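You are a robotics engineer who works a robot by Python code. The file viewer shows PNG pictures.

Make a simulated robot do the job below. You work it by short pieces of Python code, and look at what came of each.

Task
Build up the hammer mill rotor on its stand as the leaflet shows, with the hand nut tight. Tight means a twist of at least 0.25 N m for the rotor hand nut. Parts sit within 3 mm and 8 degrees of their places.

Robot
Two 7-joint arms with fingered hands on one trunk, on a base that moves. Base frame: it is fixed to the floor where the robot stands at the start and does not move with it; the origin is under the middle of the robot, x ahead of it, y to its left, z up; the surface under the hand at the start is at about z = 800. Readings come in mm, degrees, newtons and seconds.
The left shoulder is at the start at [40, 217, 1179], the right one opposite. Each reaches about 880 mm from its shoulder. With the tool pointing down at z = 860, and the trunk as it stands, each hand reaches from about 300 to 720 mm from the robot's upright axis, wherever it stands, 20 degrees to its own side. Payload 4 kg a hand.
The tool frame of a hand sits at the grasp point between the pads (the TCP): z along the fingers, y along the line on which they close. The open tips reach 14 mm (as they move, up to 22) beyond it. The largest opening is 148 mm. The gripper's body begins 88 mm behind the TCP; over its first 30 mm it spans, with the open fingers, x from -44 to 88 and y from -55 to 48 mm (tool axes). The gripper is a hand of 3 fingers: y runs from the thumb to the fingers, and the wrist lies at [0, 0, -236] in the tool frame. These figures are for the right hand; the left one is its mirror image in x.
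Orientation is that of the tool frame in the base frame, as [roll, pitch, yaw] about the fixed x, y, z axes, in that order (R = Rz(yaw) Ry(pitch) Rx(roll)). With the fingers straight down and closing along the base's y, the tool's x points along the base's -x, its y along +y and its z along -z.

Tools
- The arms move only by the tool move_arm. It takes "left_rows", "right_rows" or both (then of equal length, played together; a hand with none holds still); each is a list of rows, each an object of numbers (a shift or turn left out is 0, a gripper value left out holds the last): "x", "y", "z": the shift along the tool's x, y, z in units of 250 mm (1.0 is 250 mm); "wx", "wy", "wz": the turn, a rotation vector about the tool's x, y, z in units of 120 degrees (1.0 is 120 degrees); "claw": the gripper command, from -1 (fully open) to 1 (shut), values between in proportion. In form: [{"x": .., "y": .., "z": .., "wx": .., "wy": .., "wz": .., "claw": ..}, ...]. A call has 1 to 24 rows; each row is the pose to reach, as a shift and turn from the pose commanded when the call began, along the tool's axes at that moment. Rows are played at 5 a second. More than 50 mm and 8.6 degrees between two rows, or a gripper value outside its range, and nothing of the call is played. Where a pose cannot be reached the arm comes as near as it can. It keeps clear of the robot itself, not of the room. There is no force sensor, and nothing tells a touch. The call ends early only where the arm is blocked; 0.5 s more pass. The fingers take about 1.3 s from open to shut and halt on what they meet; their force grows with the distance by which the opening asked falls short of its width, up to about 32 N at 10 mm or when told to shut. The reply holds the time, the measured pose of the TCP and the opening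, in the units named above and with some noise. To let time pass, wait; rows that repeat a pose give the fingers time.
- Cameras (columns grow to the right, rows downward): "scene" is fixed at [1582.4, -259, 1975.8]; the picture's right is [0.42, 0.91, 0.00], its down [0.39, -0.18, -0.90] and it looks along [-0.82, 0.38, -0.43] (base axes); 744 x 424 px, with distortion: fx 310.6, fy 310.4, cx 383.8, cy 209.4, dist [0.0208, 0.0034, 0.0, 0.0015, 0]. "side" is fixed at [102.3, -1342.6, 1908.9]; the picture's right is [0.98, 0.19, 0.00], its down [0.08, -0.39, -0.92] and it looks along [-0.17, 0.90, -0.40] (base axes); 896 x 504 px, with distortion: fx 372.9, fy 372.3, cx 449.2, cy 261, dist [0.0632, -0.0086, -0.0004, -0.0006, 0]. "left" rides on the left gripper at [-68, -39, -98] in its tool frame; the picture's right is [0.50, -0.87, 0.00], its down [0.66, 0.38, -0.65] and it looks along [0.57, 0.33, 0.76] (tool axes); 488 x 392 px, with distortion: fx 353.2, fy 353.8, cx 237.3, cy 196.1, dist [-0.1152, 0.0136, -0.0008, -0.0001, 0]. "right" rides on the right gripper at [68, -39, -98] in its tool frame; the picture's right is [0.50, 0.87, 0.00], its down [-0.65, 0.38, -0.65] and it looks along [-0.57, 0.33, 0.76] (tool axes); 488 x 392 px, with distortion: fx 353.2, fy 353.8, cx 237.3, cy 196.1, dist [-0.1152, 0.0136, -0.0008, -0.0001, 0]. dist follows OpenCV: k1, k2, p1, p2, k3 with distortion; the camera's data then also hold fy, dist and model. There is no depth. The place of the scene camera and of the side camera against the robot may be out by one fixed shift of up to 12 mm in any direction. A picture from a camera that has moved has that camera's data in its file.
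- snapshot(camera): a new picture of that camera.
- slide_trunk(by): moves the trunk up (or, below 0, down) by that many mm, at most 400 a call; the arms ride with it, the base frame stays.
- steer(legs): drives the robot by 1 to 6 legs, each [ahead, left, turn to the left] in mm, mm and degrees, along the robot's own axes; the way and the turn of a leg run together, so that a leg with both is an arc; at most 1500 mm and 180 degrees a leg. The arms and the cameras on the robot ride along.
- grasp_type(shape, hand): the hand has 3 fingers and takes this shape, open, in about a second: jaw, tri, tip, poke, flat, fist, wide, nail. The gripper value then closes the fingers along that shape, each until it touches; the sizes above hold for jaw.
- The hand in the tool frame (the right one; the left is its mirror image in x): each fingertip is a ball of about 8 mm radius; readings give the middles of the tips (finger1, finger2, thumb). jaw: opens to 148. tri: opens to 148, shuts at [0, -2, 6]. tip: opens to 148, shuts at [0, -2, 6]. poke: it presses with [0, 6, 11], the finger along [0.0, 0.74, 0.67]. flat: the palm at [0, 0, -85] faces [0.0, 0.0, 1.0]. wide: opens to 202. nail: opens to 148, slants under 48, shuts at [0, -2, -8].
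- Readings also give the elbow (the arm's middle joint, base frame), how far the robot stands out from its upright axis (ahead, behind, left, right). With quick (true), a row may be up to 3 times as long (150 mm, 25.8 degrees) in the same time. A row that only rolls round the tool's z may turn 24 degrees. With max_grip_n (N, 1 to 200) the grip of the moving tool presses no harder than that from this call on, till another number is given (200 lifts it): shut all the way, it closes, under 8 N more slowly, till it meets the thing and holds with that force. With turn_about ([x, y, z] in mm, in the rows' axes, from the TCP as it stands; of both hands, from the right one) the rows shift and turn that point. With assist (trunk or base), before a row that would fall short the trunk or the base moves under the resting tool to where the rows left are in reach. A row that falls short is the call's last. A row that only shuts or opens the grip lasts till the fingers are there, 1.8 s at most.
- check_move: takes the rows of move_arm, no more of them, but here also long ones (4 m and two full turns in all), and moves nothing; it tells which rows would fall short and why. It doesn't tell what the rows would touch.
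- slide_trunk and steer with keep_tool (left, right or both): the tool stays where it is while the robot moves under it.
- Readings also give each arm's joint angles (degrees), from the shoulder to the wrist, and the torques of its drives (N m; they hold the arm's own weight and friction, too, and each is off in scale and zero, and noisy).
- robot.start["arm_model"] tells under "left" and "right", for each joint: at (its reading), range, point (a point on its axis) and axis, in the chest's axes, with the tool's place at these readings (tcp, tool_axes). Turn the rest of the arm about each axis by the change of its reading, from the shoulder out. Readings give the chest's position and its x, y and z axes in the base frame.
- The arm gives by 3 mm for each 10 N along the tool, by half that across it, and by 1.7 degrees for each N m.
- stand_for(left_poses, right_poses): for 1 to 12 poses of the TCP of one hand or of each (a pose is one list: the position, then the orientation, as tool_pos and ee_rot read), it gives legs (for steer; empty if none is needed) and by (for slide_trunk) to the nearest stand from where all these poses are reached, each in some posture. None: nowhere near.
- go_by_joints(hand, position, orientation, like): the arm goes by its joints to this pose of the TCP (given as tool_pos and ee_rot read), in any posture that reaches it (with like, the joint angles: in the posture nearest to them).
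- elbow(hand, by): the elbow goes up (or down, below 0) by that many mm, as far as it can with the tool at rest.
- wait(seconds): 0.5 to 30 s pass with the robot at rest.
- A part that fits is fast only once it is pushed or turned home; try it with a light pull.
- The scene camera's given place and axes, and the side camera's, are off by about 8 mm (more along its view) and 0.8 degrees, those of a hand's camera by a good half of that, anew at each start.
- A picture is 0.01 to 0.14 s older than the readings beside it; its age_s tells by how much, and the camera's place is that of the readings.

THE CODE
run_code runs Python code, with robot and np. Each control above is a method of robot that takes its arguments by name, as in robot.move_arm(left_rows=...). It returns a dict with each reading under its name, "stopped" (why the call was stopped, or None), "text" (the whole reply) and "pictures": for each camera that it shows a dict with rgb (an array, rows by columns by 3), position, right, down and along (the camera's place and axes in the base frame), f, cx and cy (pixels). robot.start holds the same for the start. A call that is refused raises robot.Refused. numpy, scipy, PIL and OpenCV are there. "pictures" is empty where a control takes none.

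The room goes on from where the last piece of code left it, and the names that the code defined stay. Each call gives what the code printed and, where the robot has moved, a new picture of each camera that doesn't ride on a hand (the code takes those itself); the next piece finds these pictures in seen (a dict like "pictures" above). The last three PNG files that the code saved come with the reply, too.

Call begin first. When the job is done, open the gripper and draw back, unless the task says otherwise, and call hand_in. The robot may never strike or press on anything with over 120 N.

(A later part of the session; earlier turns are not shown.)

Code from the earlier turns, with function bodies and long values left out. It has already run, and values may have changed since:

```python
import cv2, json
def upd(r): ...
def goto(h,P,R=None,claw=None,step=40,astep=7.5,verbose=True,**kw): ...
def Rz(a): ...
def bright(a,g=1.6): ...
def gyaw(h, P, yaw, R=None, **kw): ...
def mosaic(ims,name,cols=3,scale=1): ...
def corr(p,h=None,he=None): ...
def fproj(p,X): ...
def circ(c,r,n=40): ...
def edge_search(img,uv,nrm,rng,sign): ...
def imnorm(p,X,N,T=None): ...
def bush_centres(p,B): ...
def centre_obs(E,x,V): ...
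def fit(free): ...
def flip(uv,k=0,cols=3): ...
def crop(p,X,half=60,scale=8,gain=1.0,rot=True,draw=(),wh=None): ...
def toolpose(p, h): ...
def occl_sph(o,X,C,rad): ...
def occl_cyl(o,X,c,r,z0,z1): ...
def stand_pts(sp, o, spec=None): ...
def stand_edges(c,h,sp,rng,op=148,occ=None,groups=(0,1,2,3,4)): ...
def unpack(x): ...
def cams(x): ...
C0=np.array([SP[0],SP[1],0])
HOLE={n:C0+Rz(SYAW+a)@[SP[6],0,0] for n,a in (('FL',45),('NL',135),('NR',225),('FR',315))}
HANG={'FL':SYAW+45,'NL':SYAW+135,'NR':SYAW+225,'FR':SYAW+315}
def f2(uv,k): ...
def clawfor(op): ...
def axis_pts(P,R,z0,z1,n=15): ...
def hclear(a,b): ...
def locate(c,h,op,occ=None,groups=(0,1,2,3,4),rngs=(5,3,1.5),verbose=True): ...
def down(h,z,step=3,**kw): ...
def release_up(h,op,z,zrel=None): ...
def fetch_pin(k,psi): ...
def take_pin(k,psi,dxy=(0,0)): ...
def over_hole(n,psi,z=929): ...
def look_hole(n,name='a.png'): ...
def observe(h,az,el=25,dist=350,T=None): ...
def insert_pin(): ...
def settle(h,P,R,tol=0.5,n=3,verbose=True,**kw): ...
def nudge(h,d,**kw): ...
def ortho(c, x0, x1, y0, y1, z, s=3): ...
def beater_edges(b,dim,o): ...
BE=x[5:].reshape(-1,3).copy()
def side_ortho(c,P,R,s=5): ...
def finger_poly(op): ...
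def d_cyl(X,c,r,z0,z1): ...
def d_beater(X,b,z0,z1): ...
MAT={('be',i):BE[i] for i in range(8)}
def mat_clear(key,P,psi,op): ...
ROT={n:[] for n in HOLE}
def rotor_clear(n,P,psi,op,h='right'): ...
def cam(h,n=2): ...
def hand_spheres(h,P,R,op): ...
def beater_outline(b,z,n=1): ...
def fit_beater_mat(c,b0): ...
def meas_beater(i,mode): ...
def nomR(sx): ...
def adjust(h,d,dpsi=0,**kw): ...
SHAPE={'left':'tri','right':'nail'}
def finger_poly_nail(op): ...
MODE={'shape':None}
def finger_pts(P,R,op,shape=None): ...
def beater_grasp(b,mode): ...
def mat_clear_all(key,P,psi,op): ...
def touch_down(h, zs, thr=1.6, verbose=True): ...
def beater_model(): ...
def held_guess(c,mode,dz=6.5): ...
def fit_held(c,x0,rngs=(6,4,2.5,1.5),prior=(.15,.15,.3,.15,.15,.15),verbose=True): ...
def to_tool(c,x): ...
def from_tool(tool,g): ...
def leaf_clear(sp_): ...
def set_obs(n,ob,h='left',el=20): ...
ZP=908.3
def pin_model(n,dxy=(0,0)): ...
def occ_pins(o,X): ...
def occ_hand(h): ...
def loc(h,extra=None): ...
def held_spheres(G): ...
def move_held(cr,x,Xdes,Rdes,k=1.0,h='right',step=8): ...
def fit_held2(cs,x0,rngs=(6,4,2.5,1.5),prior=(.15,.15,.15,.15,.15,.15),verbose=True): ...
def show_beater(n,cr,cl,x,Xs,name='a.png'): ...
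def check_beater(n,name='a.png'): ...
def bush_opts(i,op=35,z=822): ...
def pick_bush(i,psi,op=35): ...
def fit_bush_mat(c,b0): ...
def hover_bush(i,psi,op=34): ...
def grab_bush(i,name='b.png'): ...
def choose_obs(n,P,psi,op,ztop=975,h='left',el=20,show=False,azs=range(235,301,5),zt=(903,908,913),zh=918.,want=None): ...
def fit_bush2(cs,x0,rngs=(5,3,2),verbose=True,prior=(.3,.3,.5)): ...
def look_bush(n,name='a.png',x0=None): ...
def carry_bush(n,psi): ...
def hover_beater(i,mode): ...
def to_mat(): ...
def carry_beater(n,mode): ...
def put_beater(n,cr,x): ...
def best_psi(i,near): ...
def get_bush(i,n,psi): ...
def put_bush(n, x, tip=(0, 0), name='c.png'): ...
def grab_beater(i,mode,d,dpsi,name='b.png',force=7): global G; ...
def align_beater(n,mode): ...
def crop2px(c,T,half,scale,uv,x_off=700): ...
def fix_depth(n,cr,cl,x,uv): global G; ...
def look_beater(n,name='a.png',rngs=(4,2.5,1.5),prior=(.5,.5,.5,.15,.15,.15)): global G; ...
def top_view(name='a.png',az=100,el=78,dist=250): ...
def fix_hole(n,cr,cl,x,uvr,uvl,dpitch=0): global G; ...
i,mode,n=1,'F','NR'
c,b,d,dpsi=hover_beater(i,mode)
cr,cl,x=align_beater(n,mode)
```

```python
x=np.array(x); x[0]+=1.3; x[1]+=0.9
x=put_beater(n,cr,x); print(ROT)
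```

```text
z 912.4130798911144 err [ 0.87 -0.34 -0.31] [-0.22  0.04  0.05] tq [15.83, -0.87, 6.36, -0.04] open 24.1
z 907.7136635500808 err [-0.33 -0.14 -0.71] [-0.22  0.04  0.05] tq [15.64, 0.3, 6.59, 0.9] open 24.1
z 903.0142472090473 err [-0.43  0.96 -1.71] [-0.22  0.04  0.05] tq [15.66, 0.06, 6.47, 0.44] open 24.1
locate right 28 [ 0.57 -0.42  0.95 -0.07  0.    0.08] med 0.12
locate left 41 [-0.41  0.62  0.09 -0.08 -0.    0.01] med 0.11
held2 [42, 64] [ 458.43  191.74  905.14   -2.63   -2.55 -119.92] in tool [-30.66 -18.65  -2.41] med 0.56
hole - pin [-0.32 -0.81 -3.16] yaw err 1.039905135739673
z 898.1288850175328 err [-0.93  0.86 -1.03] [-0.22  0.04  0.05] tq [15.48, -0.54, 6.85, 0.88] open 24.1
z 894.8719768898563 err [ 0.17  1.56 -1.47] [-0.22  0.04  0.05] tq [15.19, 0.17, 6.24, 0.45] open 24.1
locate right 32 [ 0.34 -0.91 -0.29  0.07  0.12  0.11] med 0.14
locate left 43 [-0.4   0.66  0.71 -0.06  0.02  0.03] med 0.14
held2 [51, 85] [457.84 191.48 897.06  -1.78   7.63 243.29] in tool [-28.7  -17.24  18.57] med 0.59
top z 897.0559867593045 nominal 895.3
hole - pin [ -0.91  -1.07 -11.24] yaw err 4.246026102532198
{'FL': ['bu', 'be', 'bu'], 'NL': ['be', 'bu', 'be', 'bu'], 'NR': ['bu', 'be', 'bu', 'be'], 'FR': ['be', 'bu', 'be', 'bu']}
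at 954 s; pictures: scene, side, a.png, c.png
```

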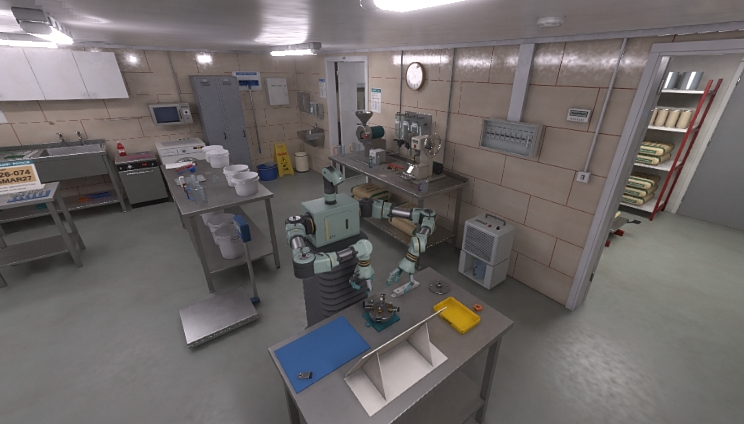

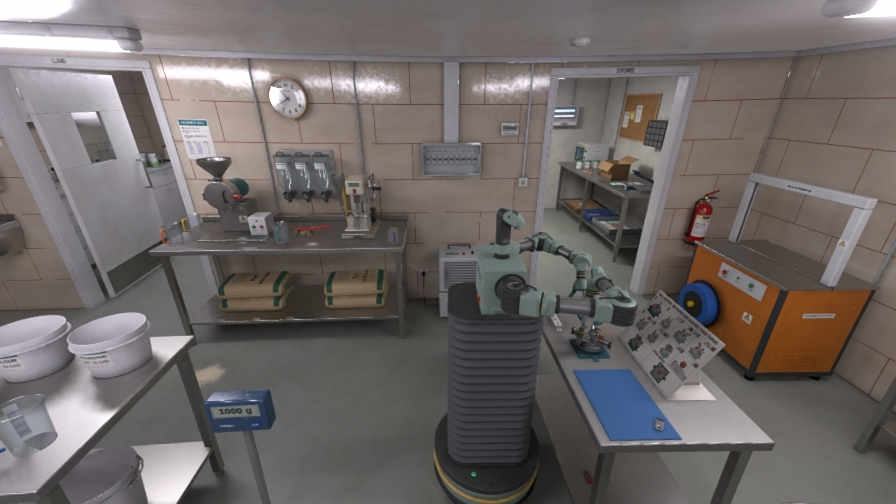

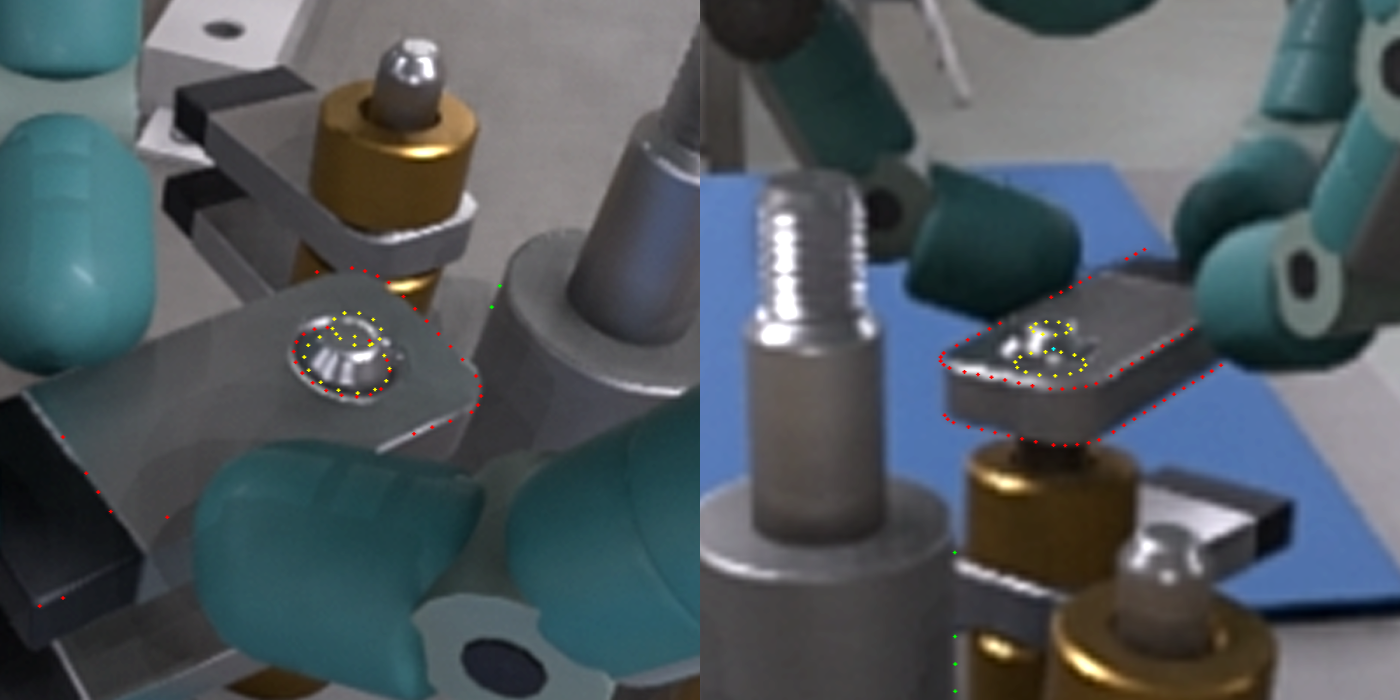

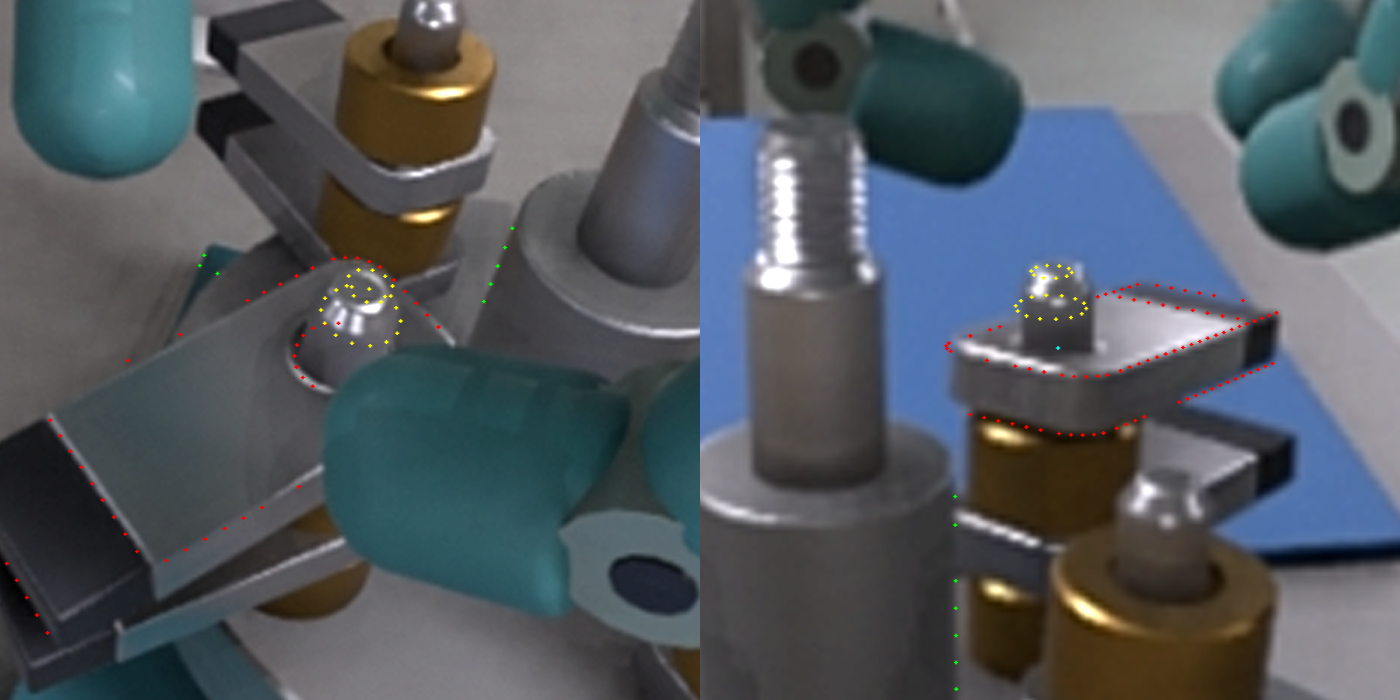

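```python
i,mode,n=2,'T','FL'
to_mat(); c,b,d,dpsi=hover_beater(i,mode); print(b,d,dpsi)
grab_beater(i,mode,d,dpsi,force=5)
cr,cl,x=align_beater(n,mode)
```

```text
room []
right at [ 665.7 -176.4  840.5] [-179.9    0.   -18.3] err [0.16 0.83 0.5 ] [ 0.09 -0.03  0.12] open 47.4 q [  84.   48. -106.   66. -109.   81.  -64.]
beater fit 24 [-2.03  1.69 -0.96] med 0.1
shift [-2.01 -0.16  0.  ] turn -1.0707426746069473
[ 653.93 -204.29   70.62] [-2.01 -0.16  0.  ] -1.0707426746069473
z 818 ez 0.3 [15.94, 1.63, 5.28, -1.29]
z 810 ez -2.1 [15.84, 1.58, 5.2, -1.06]
z 806.5 ez -0.6 [14.77, 0.87, 5.03, -0.65]
z 804.0 ez 1.0 [12.75, 0.99, 3.94, -0.15]
33.6 [[20.2, 12.1, -9.5], [-20.4, 11.8, -8.8], [-0.6, -22.5, -7.4]]
held 72 [ 653.5  -205.02  813.78   -0.87    0.82   71.46] in tool [-1.01 32.51 -8.22] med 0.31
z 819 err [ 0.58 -0.71 -0.9 ] [-0.03 -0.09  0.19] tq [17.35, 1.05, 5.53, -1.34] open 25.8
25.4 [[18.2, 10.1, -8.4], [-19.5, 10.2, -8.2], [-0.3, -20.1, -8.9]]
held 64 [ 651.72 -208.45  823.16   -2.31   -2.41   71.13] in tool [-2.45 33.94 -4.38] med 0.22
room [(27.8, 'buFR'), (27.8, 'buNL'), (33.5, 'beFR')]
[(267, 255, 325, 0, 41, 123), (306, 260, 325, 1, 47, 140), (330, 265, 310, 2, 41, 149), (330, 270, 310, 2, 47, 164)]
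left at [554.1 452.9 969.3] [164.5 -25.1 -71.5] err [-1.87 -2.3   0.48] [-0.07 -0.13  0.07] open 89.7 q [ 90.  32. -99.  51. -89. 106. -15.]
right at [522.3 299.5 926.4] [-179.9    0.   -30.8] err [-0.    1.02  0.4 ] [ 0.09 -0.05  0.16] open 25.6 q [  90.   -3. -101.   69. -114.   95.   -4.]
locate right 33 [-0.43 -0.33  0.87 -0.16 -0.05  0.01] med 0.17
locate left 96 [-0.2   0.16  0.83  0.08  0.12  0.01] med 0.16
held2 [67, 21] [502.77 270.99 928.06   0.31  -3.99  60.11] in tool [-1.98 34.3  -3.15] med 0.44
hole - pin [-3.95 -1.5  19.76] yaw err 1.0717958268589314
move [ 4.37  0.92 -7.77] [-3.06  1.49 -1.08]
locate right 34 [-1.29 -1.03  0.36 -0.14  0.05  0.02] med 0.14
locate left 92 [-0.39  0.03  0.4   0.05  0.15 -0.04] med 0.17
held2 [67, 20] [506.61 273.33 921.52   0.35   0.12  58.76] in tool [-1.95 34.12 -3.59] med 0.39
hole - pin [-0.1   0.83 13.22] yaw err -0.2848630146974358
at 983 s; pictures: scene, side, b.png, a.png
```

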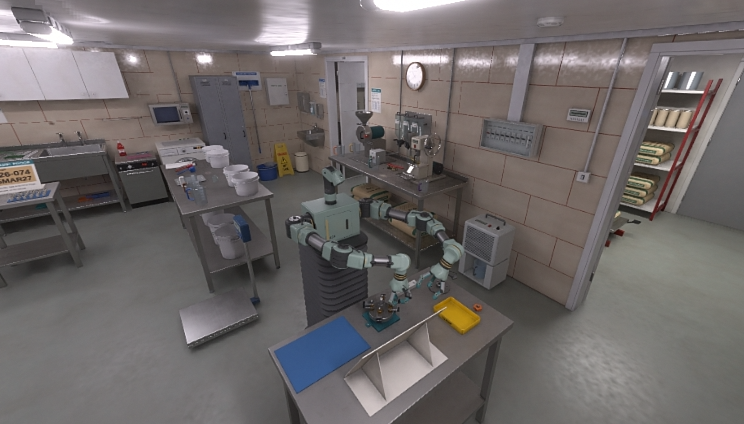

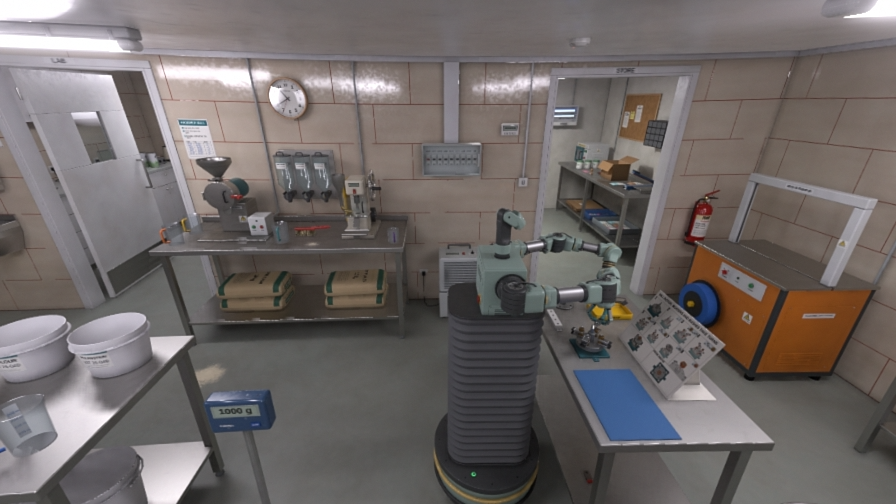

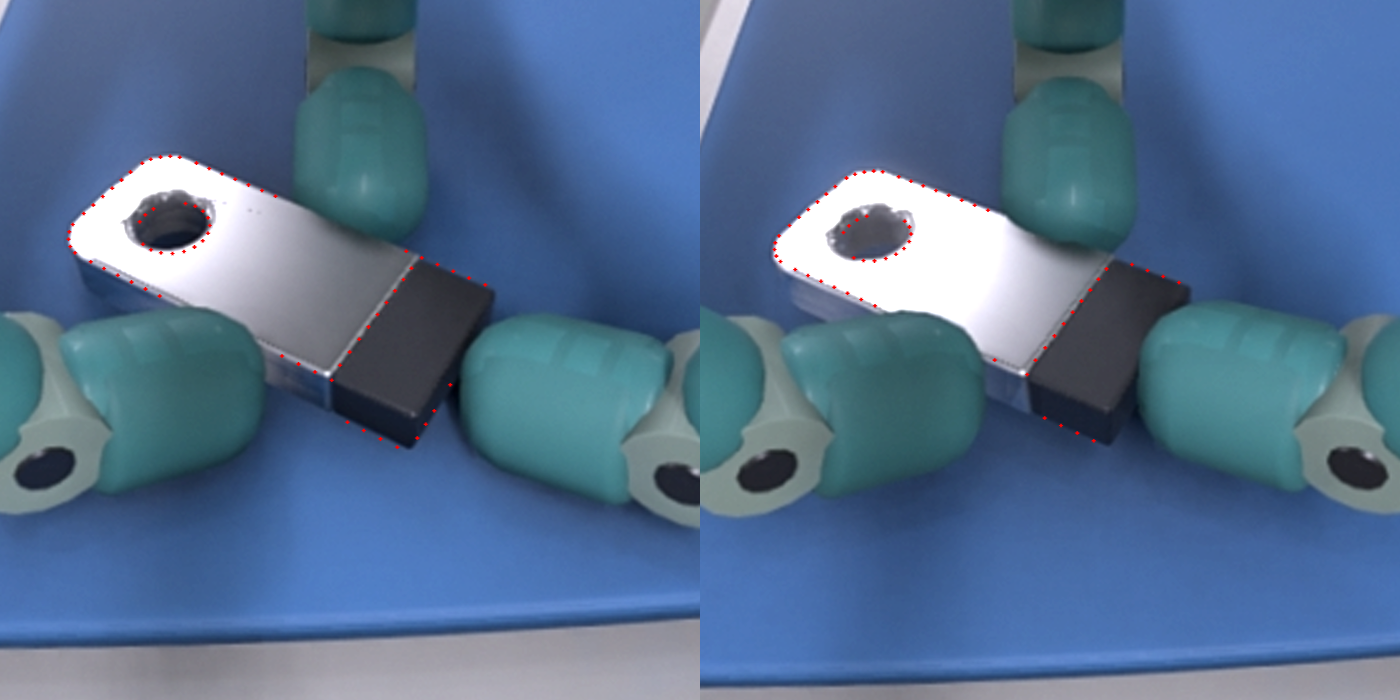

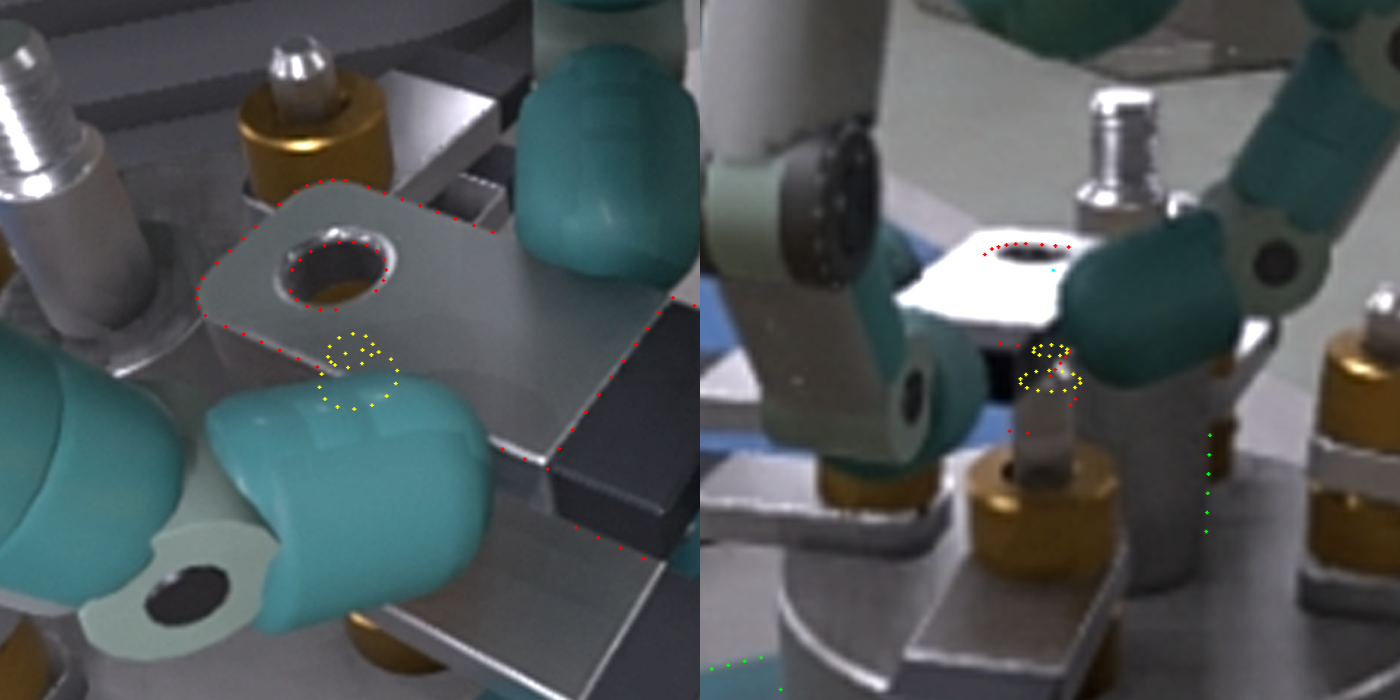

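```python
x=fix_hole(n,cr,cl,x,(336,269),(1028,253))
```

```text
tri [ 4.1   2.17 16.64] [array([-0. , -0.2]), array([-0.1,  0.1])]
held2 [62, 34] [509.45 274.03 924.36  -0.76  -2.03  56.23] in tool [ 0.1  32.19 -6.53] med 0.39
hole - pin [ 2.74  1.54 16.06] yaw err -2.8097964649107325
at 983 s; pictures: b.png
```

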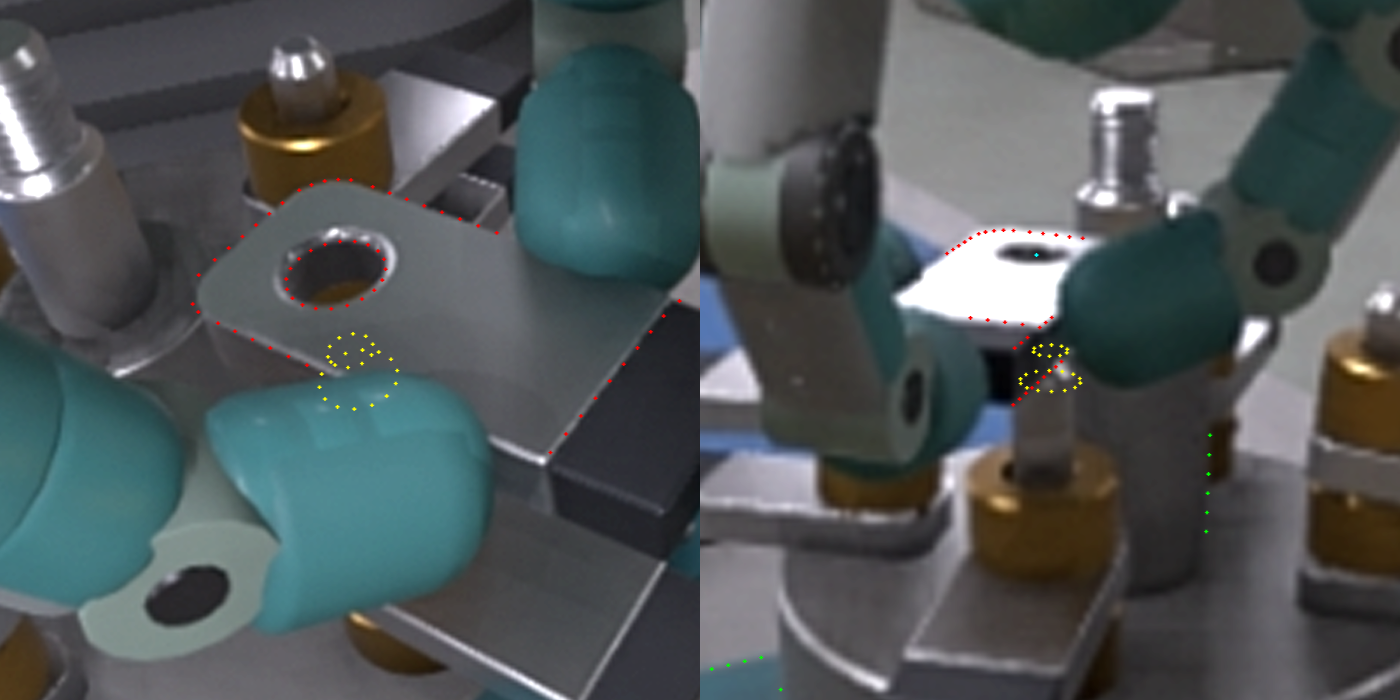

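```python
x=np.array(x); x[:3]=HOLE[n]+[3.6,2.0,ZP+16.4]; x[5]=57.5; x[4]=-1; G=to_tool(cr,x)
move_held(cr,x,HOLE[n]+[0.9,0.5,ZP+12],Rz(HANG[n]),0.5)
cr,cl,x=look_beater(n,rngs=(2.5,1.5),prior=(2,2,2,.15,.15,.15))
```

```text
move [-3.51 -1.12 -4.66] [-0.22  0.59  1.55]
locate right 31 [-0.01  0.76  0.49 -0.18  0.02 -0.05] med 0.1
locate left 97 [-0.33  0.24  0.53  0.1   0.14 -0.06] med 0.2
held2 [66, 33] [506.71 272.42 919.6   -0.07  -1.95  57.88] in tool [ 0.09 32.3  -6.14] med 0.42
hole - pin [-0.   -0.07 11.3 ] yaw err -1.1638415691867863
at 984 s; pictures: scene, side, a.png
```

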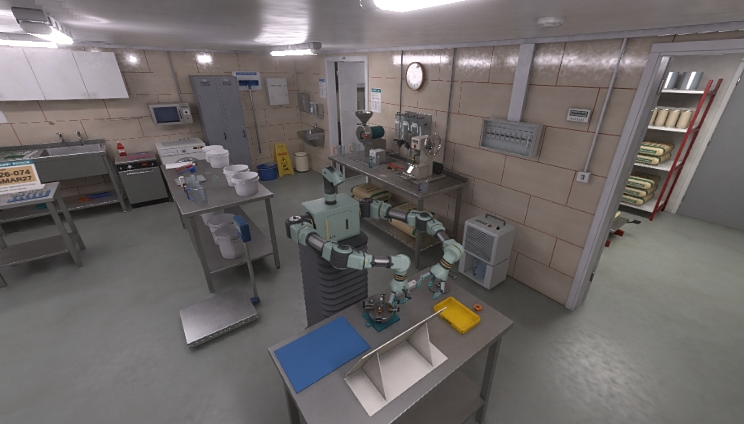

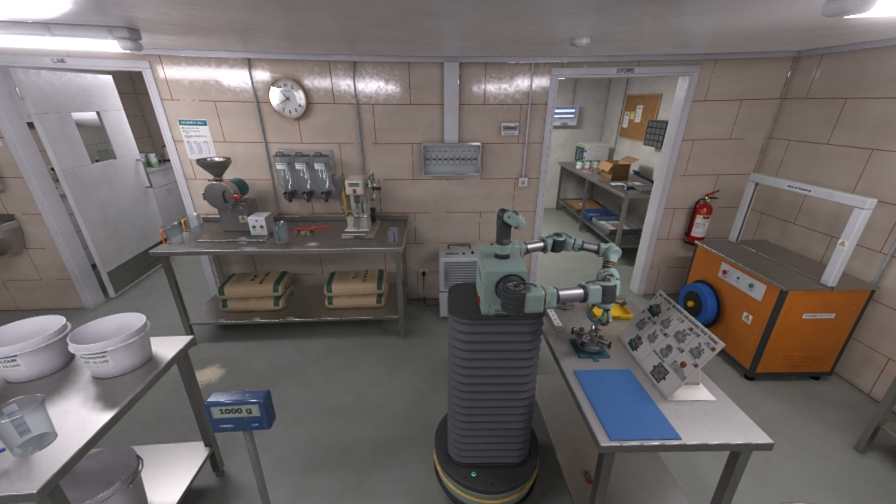

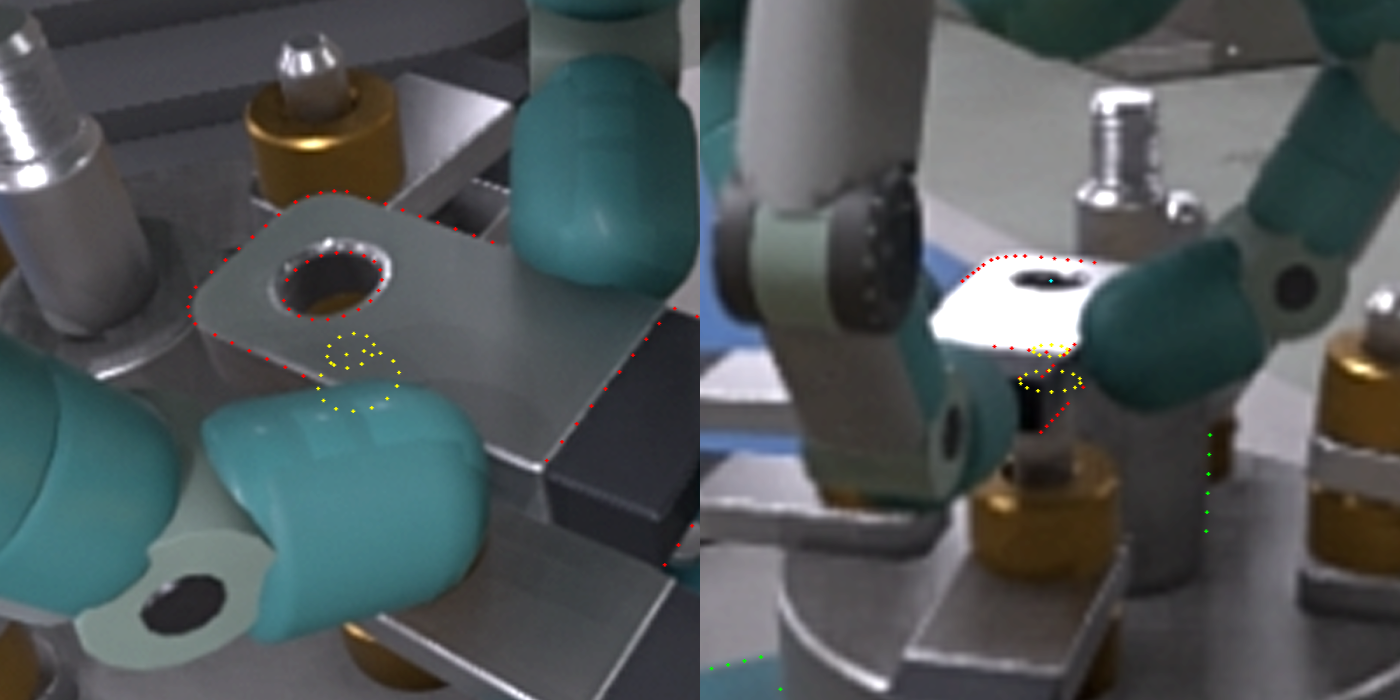

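```python
x=np.array(x); x[0]-=1.2; x[1]-=0.8
x=put_beater(n,cr,x); print(ROT)
```

```text
z 908.2454981839488 err [-0.73  1.53 -0.45] [-0.05 -0.04  0.18] tq [18.31, -1.14, 5.13, -1.0] open 25.8
z 904.25663689042 err [-0.43  1.33 -0.66] [-0.05 -0.04  0.18] tq [18.3, -0.99, 5.18, -1.13] open 26.1
z 900.2677755968912 err [-0.13  3.43 -0.67] [-0.05 -0.04  0.18] tq [18.2, -1.42, 5.75, -0.8] open 26.1
locate right 41 [-0.51 -0.73  2.11 -0.21  0.02 -0.05] med 0.13
locate left 91 [-0.14 -0.03  0.57  0.04  0.12 -0.14] med 0.19
held2 [63, 32] [507.35 273.34 906.73  -0.44  -3.5   57.99] in tool [-0.01 32.13 -5.62] med 0.33
hole - pin [ 0.64  0.85 -1.57] yaw err -1.0462625775998617
z 896.0376066412299 err [-0.13  2.03 -0.14] [-0.05 -0.04  0.18] tq [18.26, -0.66, 4.72, -1.18] open 26.1
locate right 44 [-0.6  -0.84  1.37 -0.33 -0.   -0.01] med 0.15
locate left 92 [ 0.01  0.13  0.6   0.06  0.09 -0.04] med 0.14
held2 [65, 33] [508.19 272.95 902.37   0.02  -3.36  57.75] in tool [-0.19 32.27 -5.4 ] med 0.39
hole - pin [ 1.48  0.46 -5.93] yaw err -1.2895438171843807
z 892.8136266203849 err [-0.83  1.73 -1.31] [-0.05 -0.04  0.18] tq [18.25, -0.39, 5.13, -0.83] open 25.6
z 890.6643066064881 err [-0.03  1.63 -0.06] [-0.05 -0.04  0.18] tq [17.94, -0.92, 5.79, -1.03] open 25.5
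locate right 47 [-0.99  0.12  1.42 -0.11  0.08  0.05] med 0.16
locate left 95 [-0.25 -0.18  0.7   0.04  0.12  0.01] med 0.16
held2 [40, 64] [508.6  273.86 898.44  -1.28   0.7   61.71] in tool [ 0.95 29.77 12.46] med 0.51
top z 898.4399834869082 nominal 895.3
hole - pin [ 1.88  1.37 -9.86] yaw err 2.667703176610985
{'FL': ['bu', 'be', 'bu', 'be'], 'NL': ['be', 'bu', 'be', 'bu'], 'NR': ['bu', 'be', 'bu', 'be'], 'FR': ['be', 'bu', 'be', 'bu']}
at 995 s; pictures: scene, side, a.png, b.png, c.png
```

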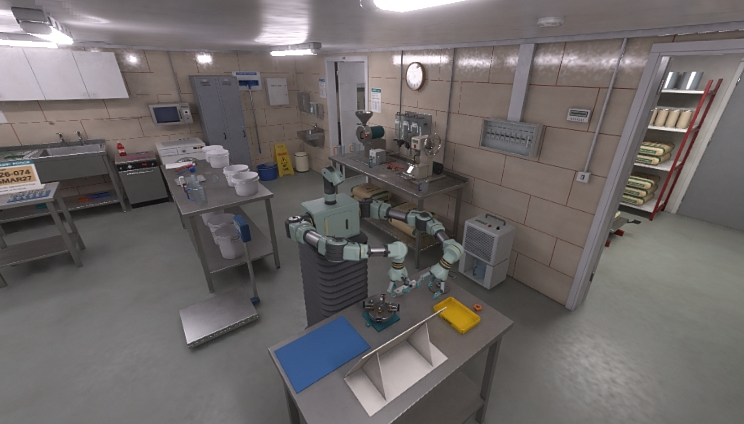

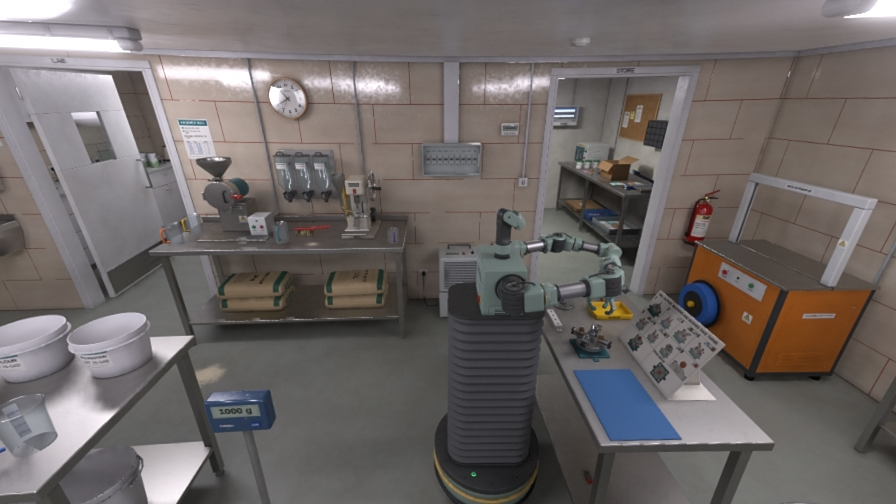

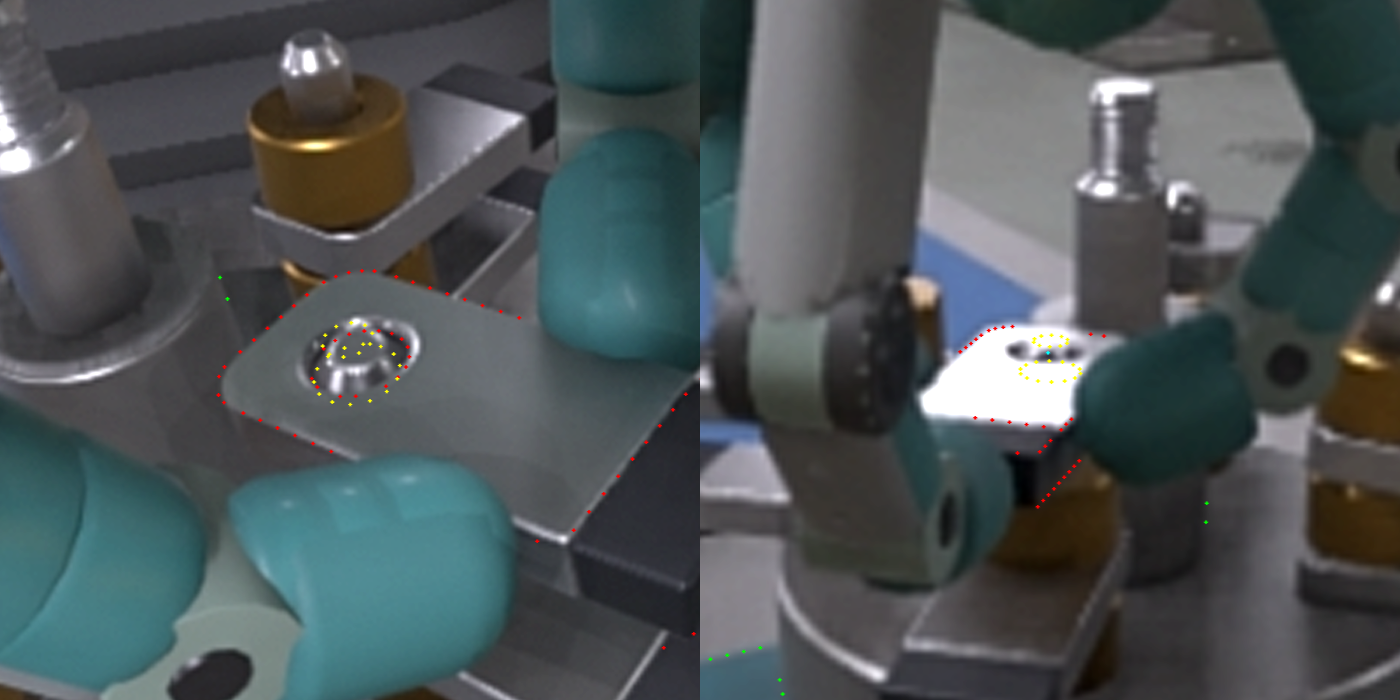

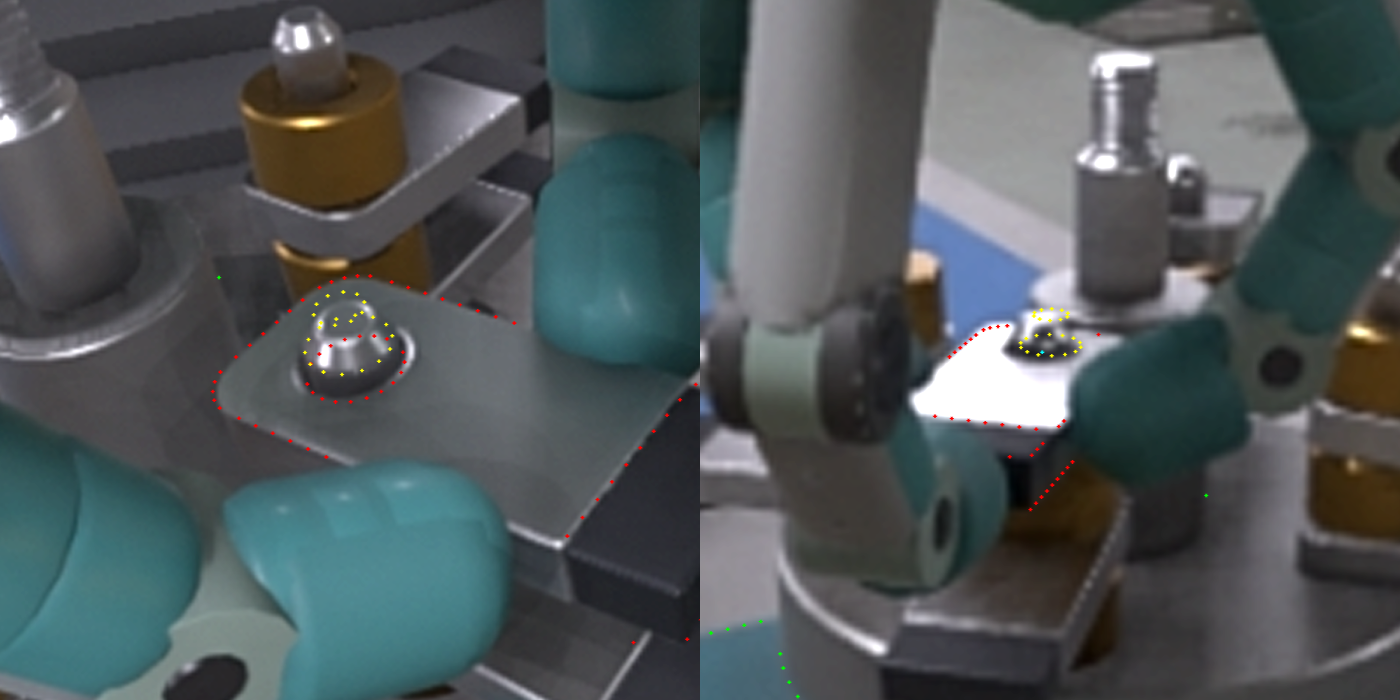

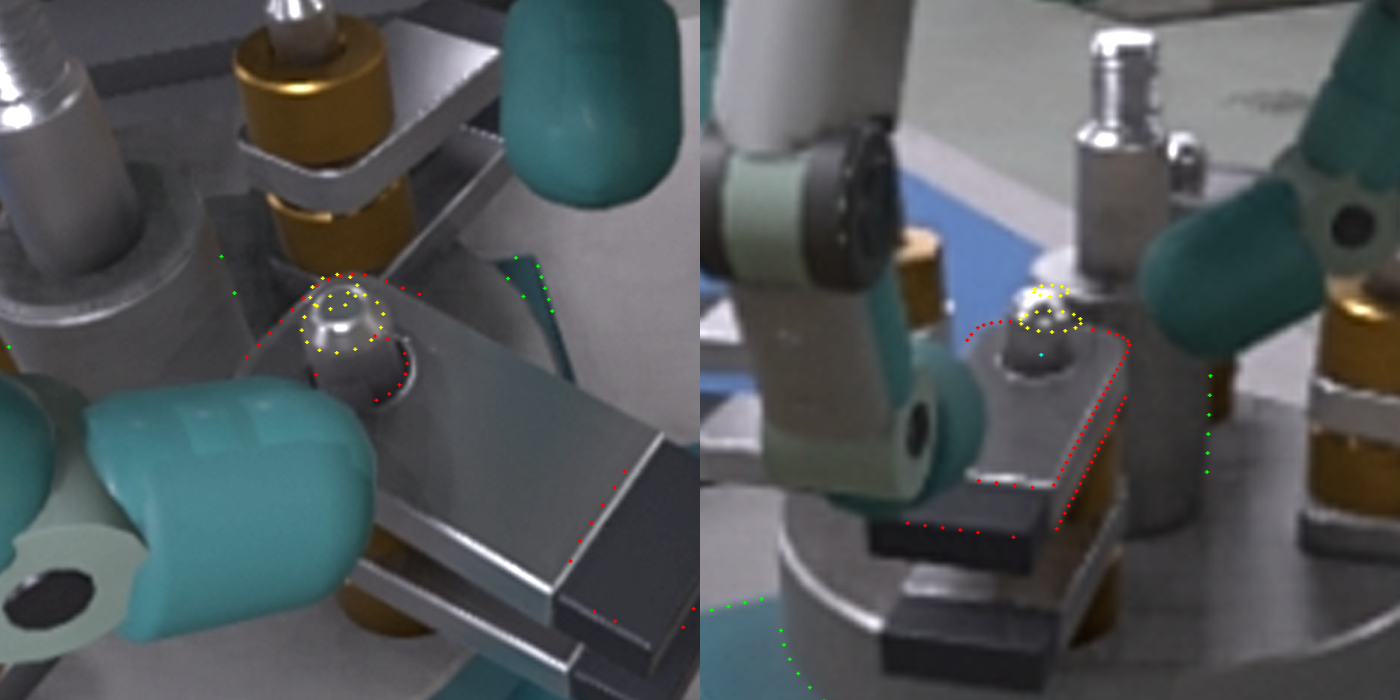

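```python
gyaw('left',[420,470,1000],125)
c=top_view()
```

```text
left at [416.5 469.1 998. ] [179.9  -0.2 -55. ] err [-3.5 -0.9 -2. ] [-0.22 -0.03 -0.  ] open 89.7 q [ 103.   52. -103.  112. -116.  101.   50.]
right at [ 487.1  202.3 1000.7] [-164.7  -24.6 -113.3] err [-1.21 -0.18 -0.23] [0.08 0.03 0.05] open 146.5 q [ 100.   -5. -108.   79. -126.  128.   67.]
locate right 59 [-0.6   1.18  0.72  0.13  0.    0.01] med 0.19
at 1003 s; pictures: scene, side, a.png
```

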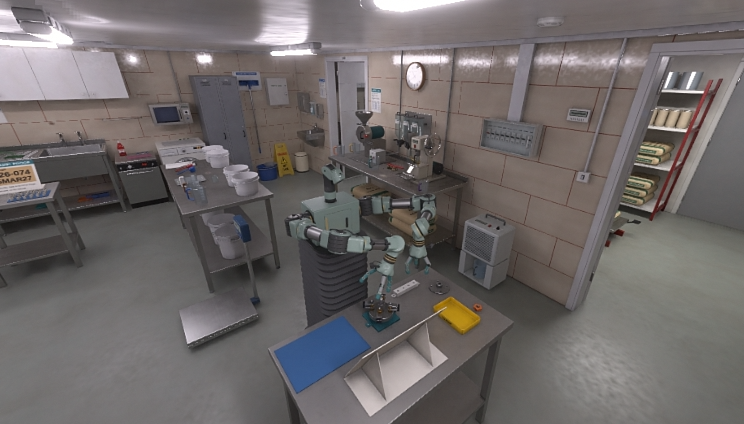

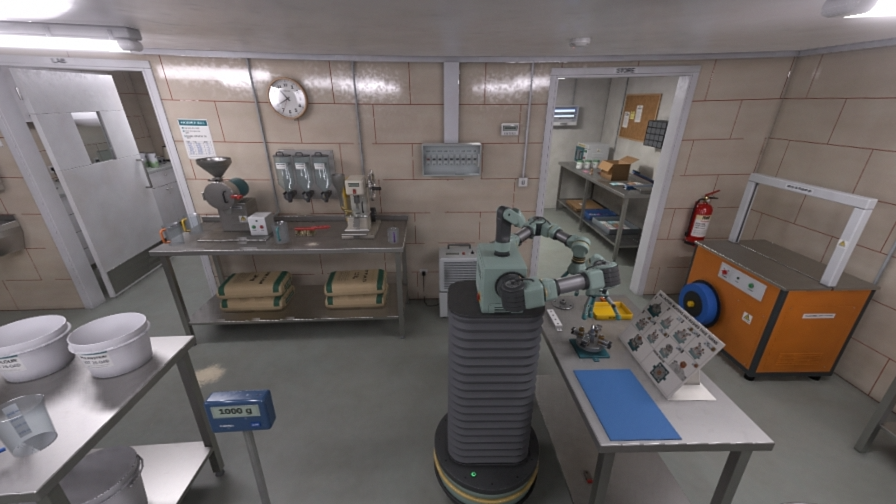

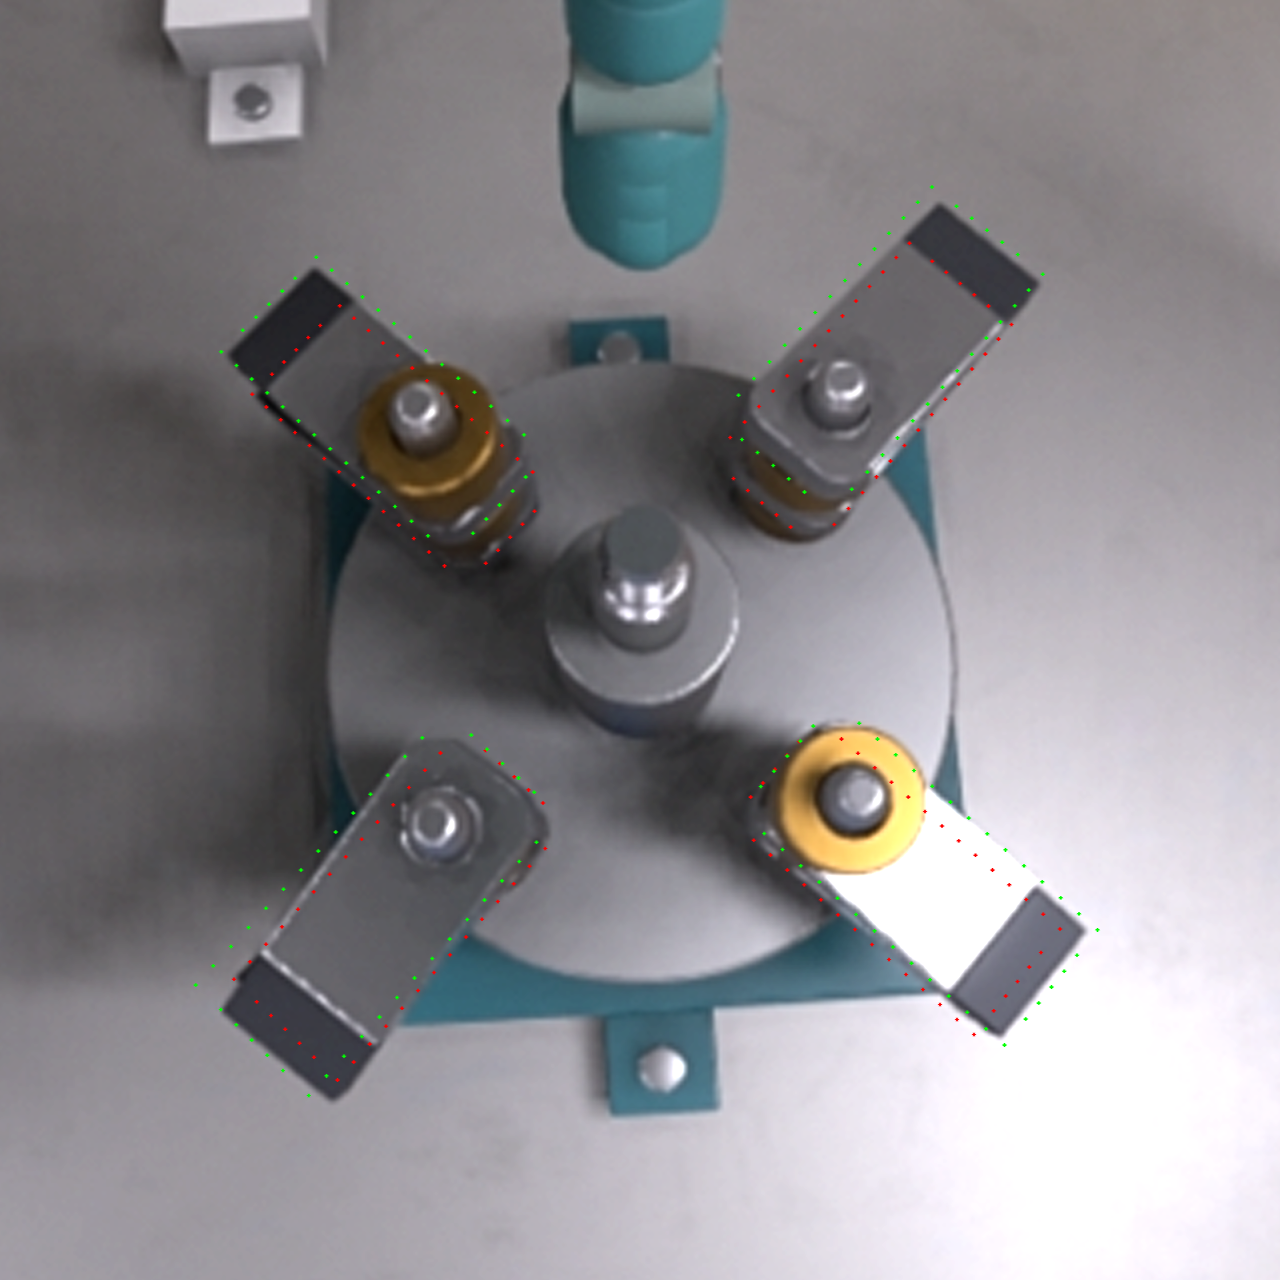

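```python
def pin_tiles(c,z=908.3,h=10,s=16):
    ims=[]
    for m in ['FL','FR','NL','NR']:
        p=HOLE[m]; a=bright(ortho(c,p[0]-h,p[0]+h,p[1]-h,p[1]+h,z,s),1.3).copy(); k=h*s
        cv2.circle(a,(k,k),int(2.6*s),(255,0,0),1); cv2.line(a,(k-8,k),(k+8,k),(255,0,0),1); cv2.line(a,(k,k-8),(k,k+8),(255,0,0),1); cv2.putText(a,m,(5,20),0,0.7,(255,255,0),2); ims.append(a)
    a=bright(ortho(c,C0[0]-h,C0[0]+h,C0[1]-h,C0[1]+h,938,s),1.3).copy(); cv2.circle(a,(k,k),int(6*s),(255,0,0),1); ims.append(a)
    return ims
ctop=c
mosaic(pin_tiles(c),'a.png',3)
```

```text
at 1003 s; pictures: a.png
```

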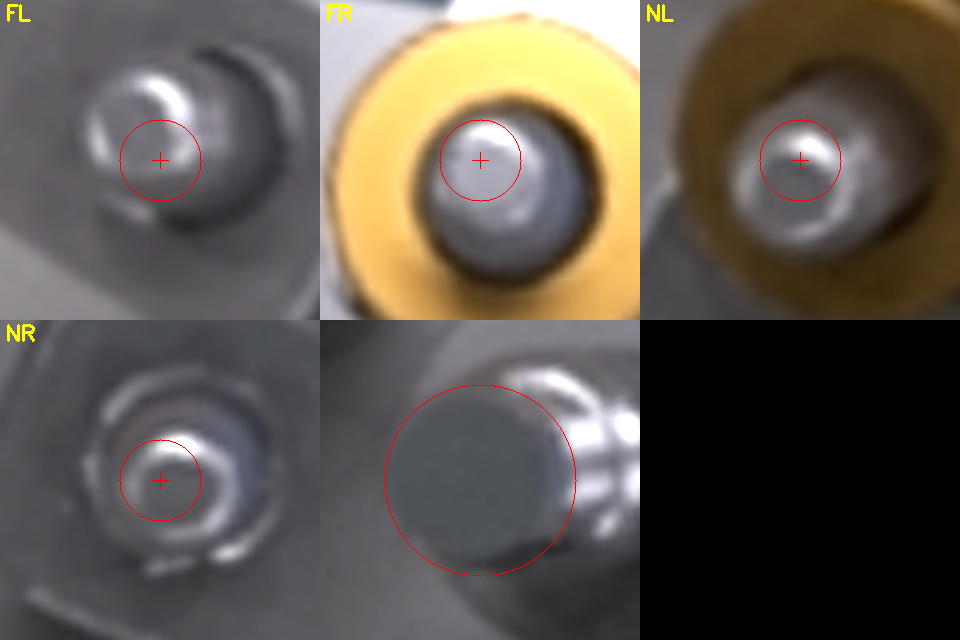

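```python
gyaw('right',[450,120,1000],59,verbose=False)
upd(robot.grasp_type(shape='tri',hand='right')); SHAPE['right']='tri'; MODE['shape']='tri'
n='NR'; ua=Rz(239)@[1,0,0]; ub=Rz(329)@[1,0,0]
op=60; rt=8+op/2
Pth=HOLE[n]+ua*39+ub*(12+3.5+9+6); P=Pth-ub*rt; P[2]=896
print(P,rotor_clear('',P,59,op))
gyaw('right',[P[0],P[1],960],59,claw=clawfor(op)); 
observe('left',265,25,300,T=HOLE[n]+[0,0,890])
goto('right',[P[0],P[1],925],step=10); upd(robot.wait(seconds=0.5))
cr=loc('right'); cl=loc('left')
dr=[(beater_outline([*HOLE[n][:2],239],895.3)[:38],(255,0,0)),(np.array([Pth+[0,0,890]]),(0,255,0))]
mosaic([crop(cr,[244,196],wh=(244,196),scale=1.5,gain=1.3,draw=dr),crop(cl,HOLE[n]+[0,0,895],wh=(122,98),scale=3,gain=1.3,draw=dr)],'a.png',2)
```

```text
[432.24 162.98 896.  ] [(np.float64(3.5), 'beNR'), (np.float64(4.4), 'buNR'), (np.float64(11.9), 'beNR')]
right at [431.6 163.8 958.1] [-180.    0. -121.] err [-0.64  0.82 -1.9 ] [ 0.  0. -0.] open 63.3 q [  84.   20.  -88.  114. -133.  113.  100.]
right at [430.6 164.  924.8] [-180.    -0.1 -121. ] err [-1.64  1.02 -0.2 ] [-0.09  0.05 -0.  ] open 60.8 q [  80.   20.  -90.  113. -136.  110.  100.]
locate right 76 [ 1.12  0.11 -0.01  0.11  0.05  0.2 ] med 0.24
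locate left 54 [-0.31 -0.01  0.72 -0.1  -0.   -0.03] med 0.19
at 1012 s; pictures: scene, side, a.png
```

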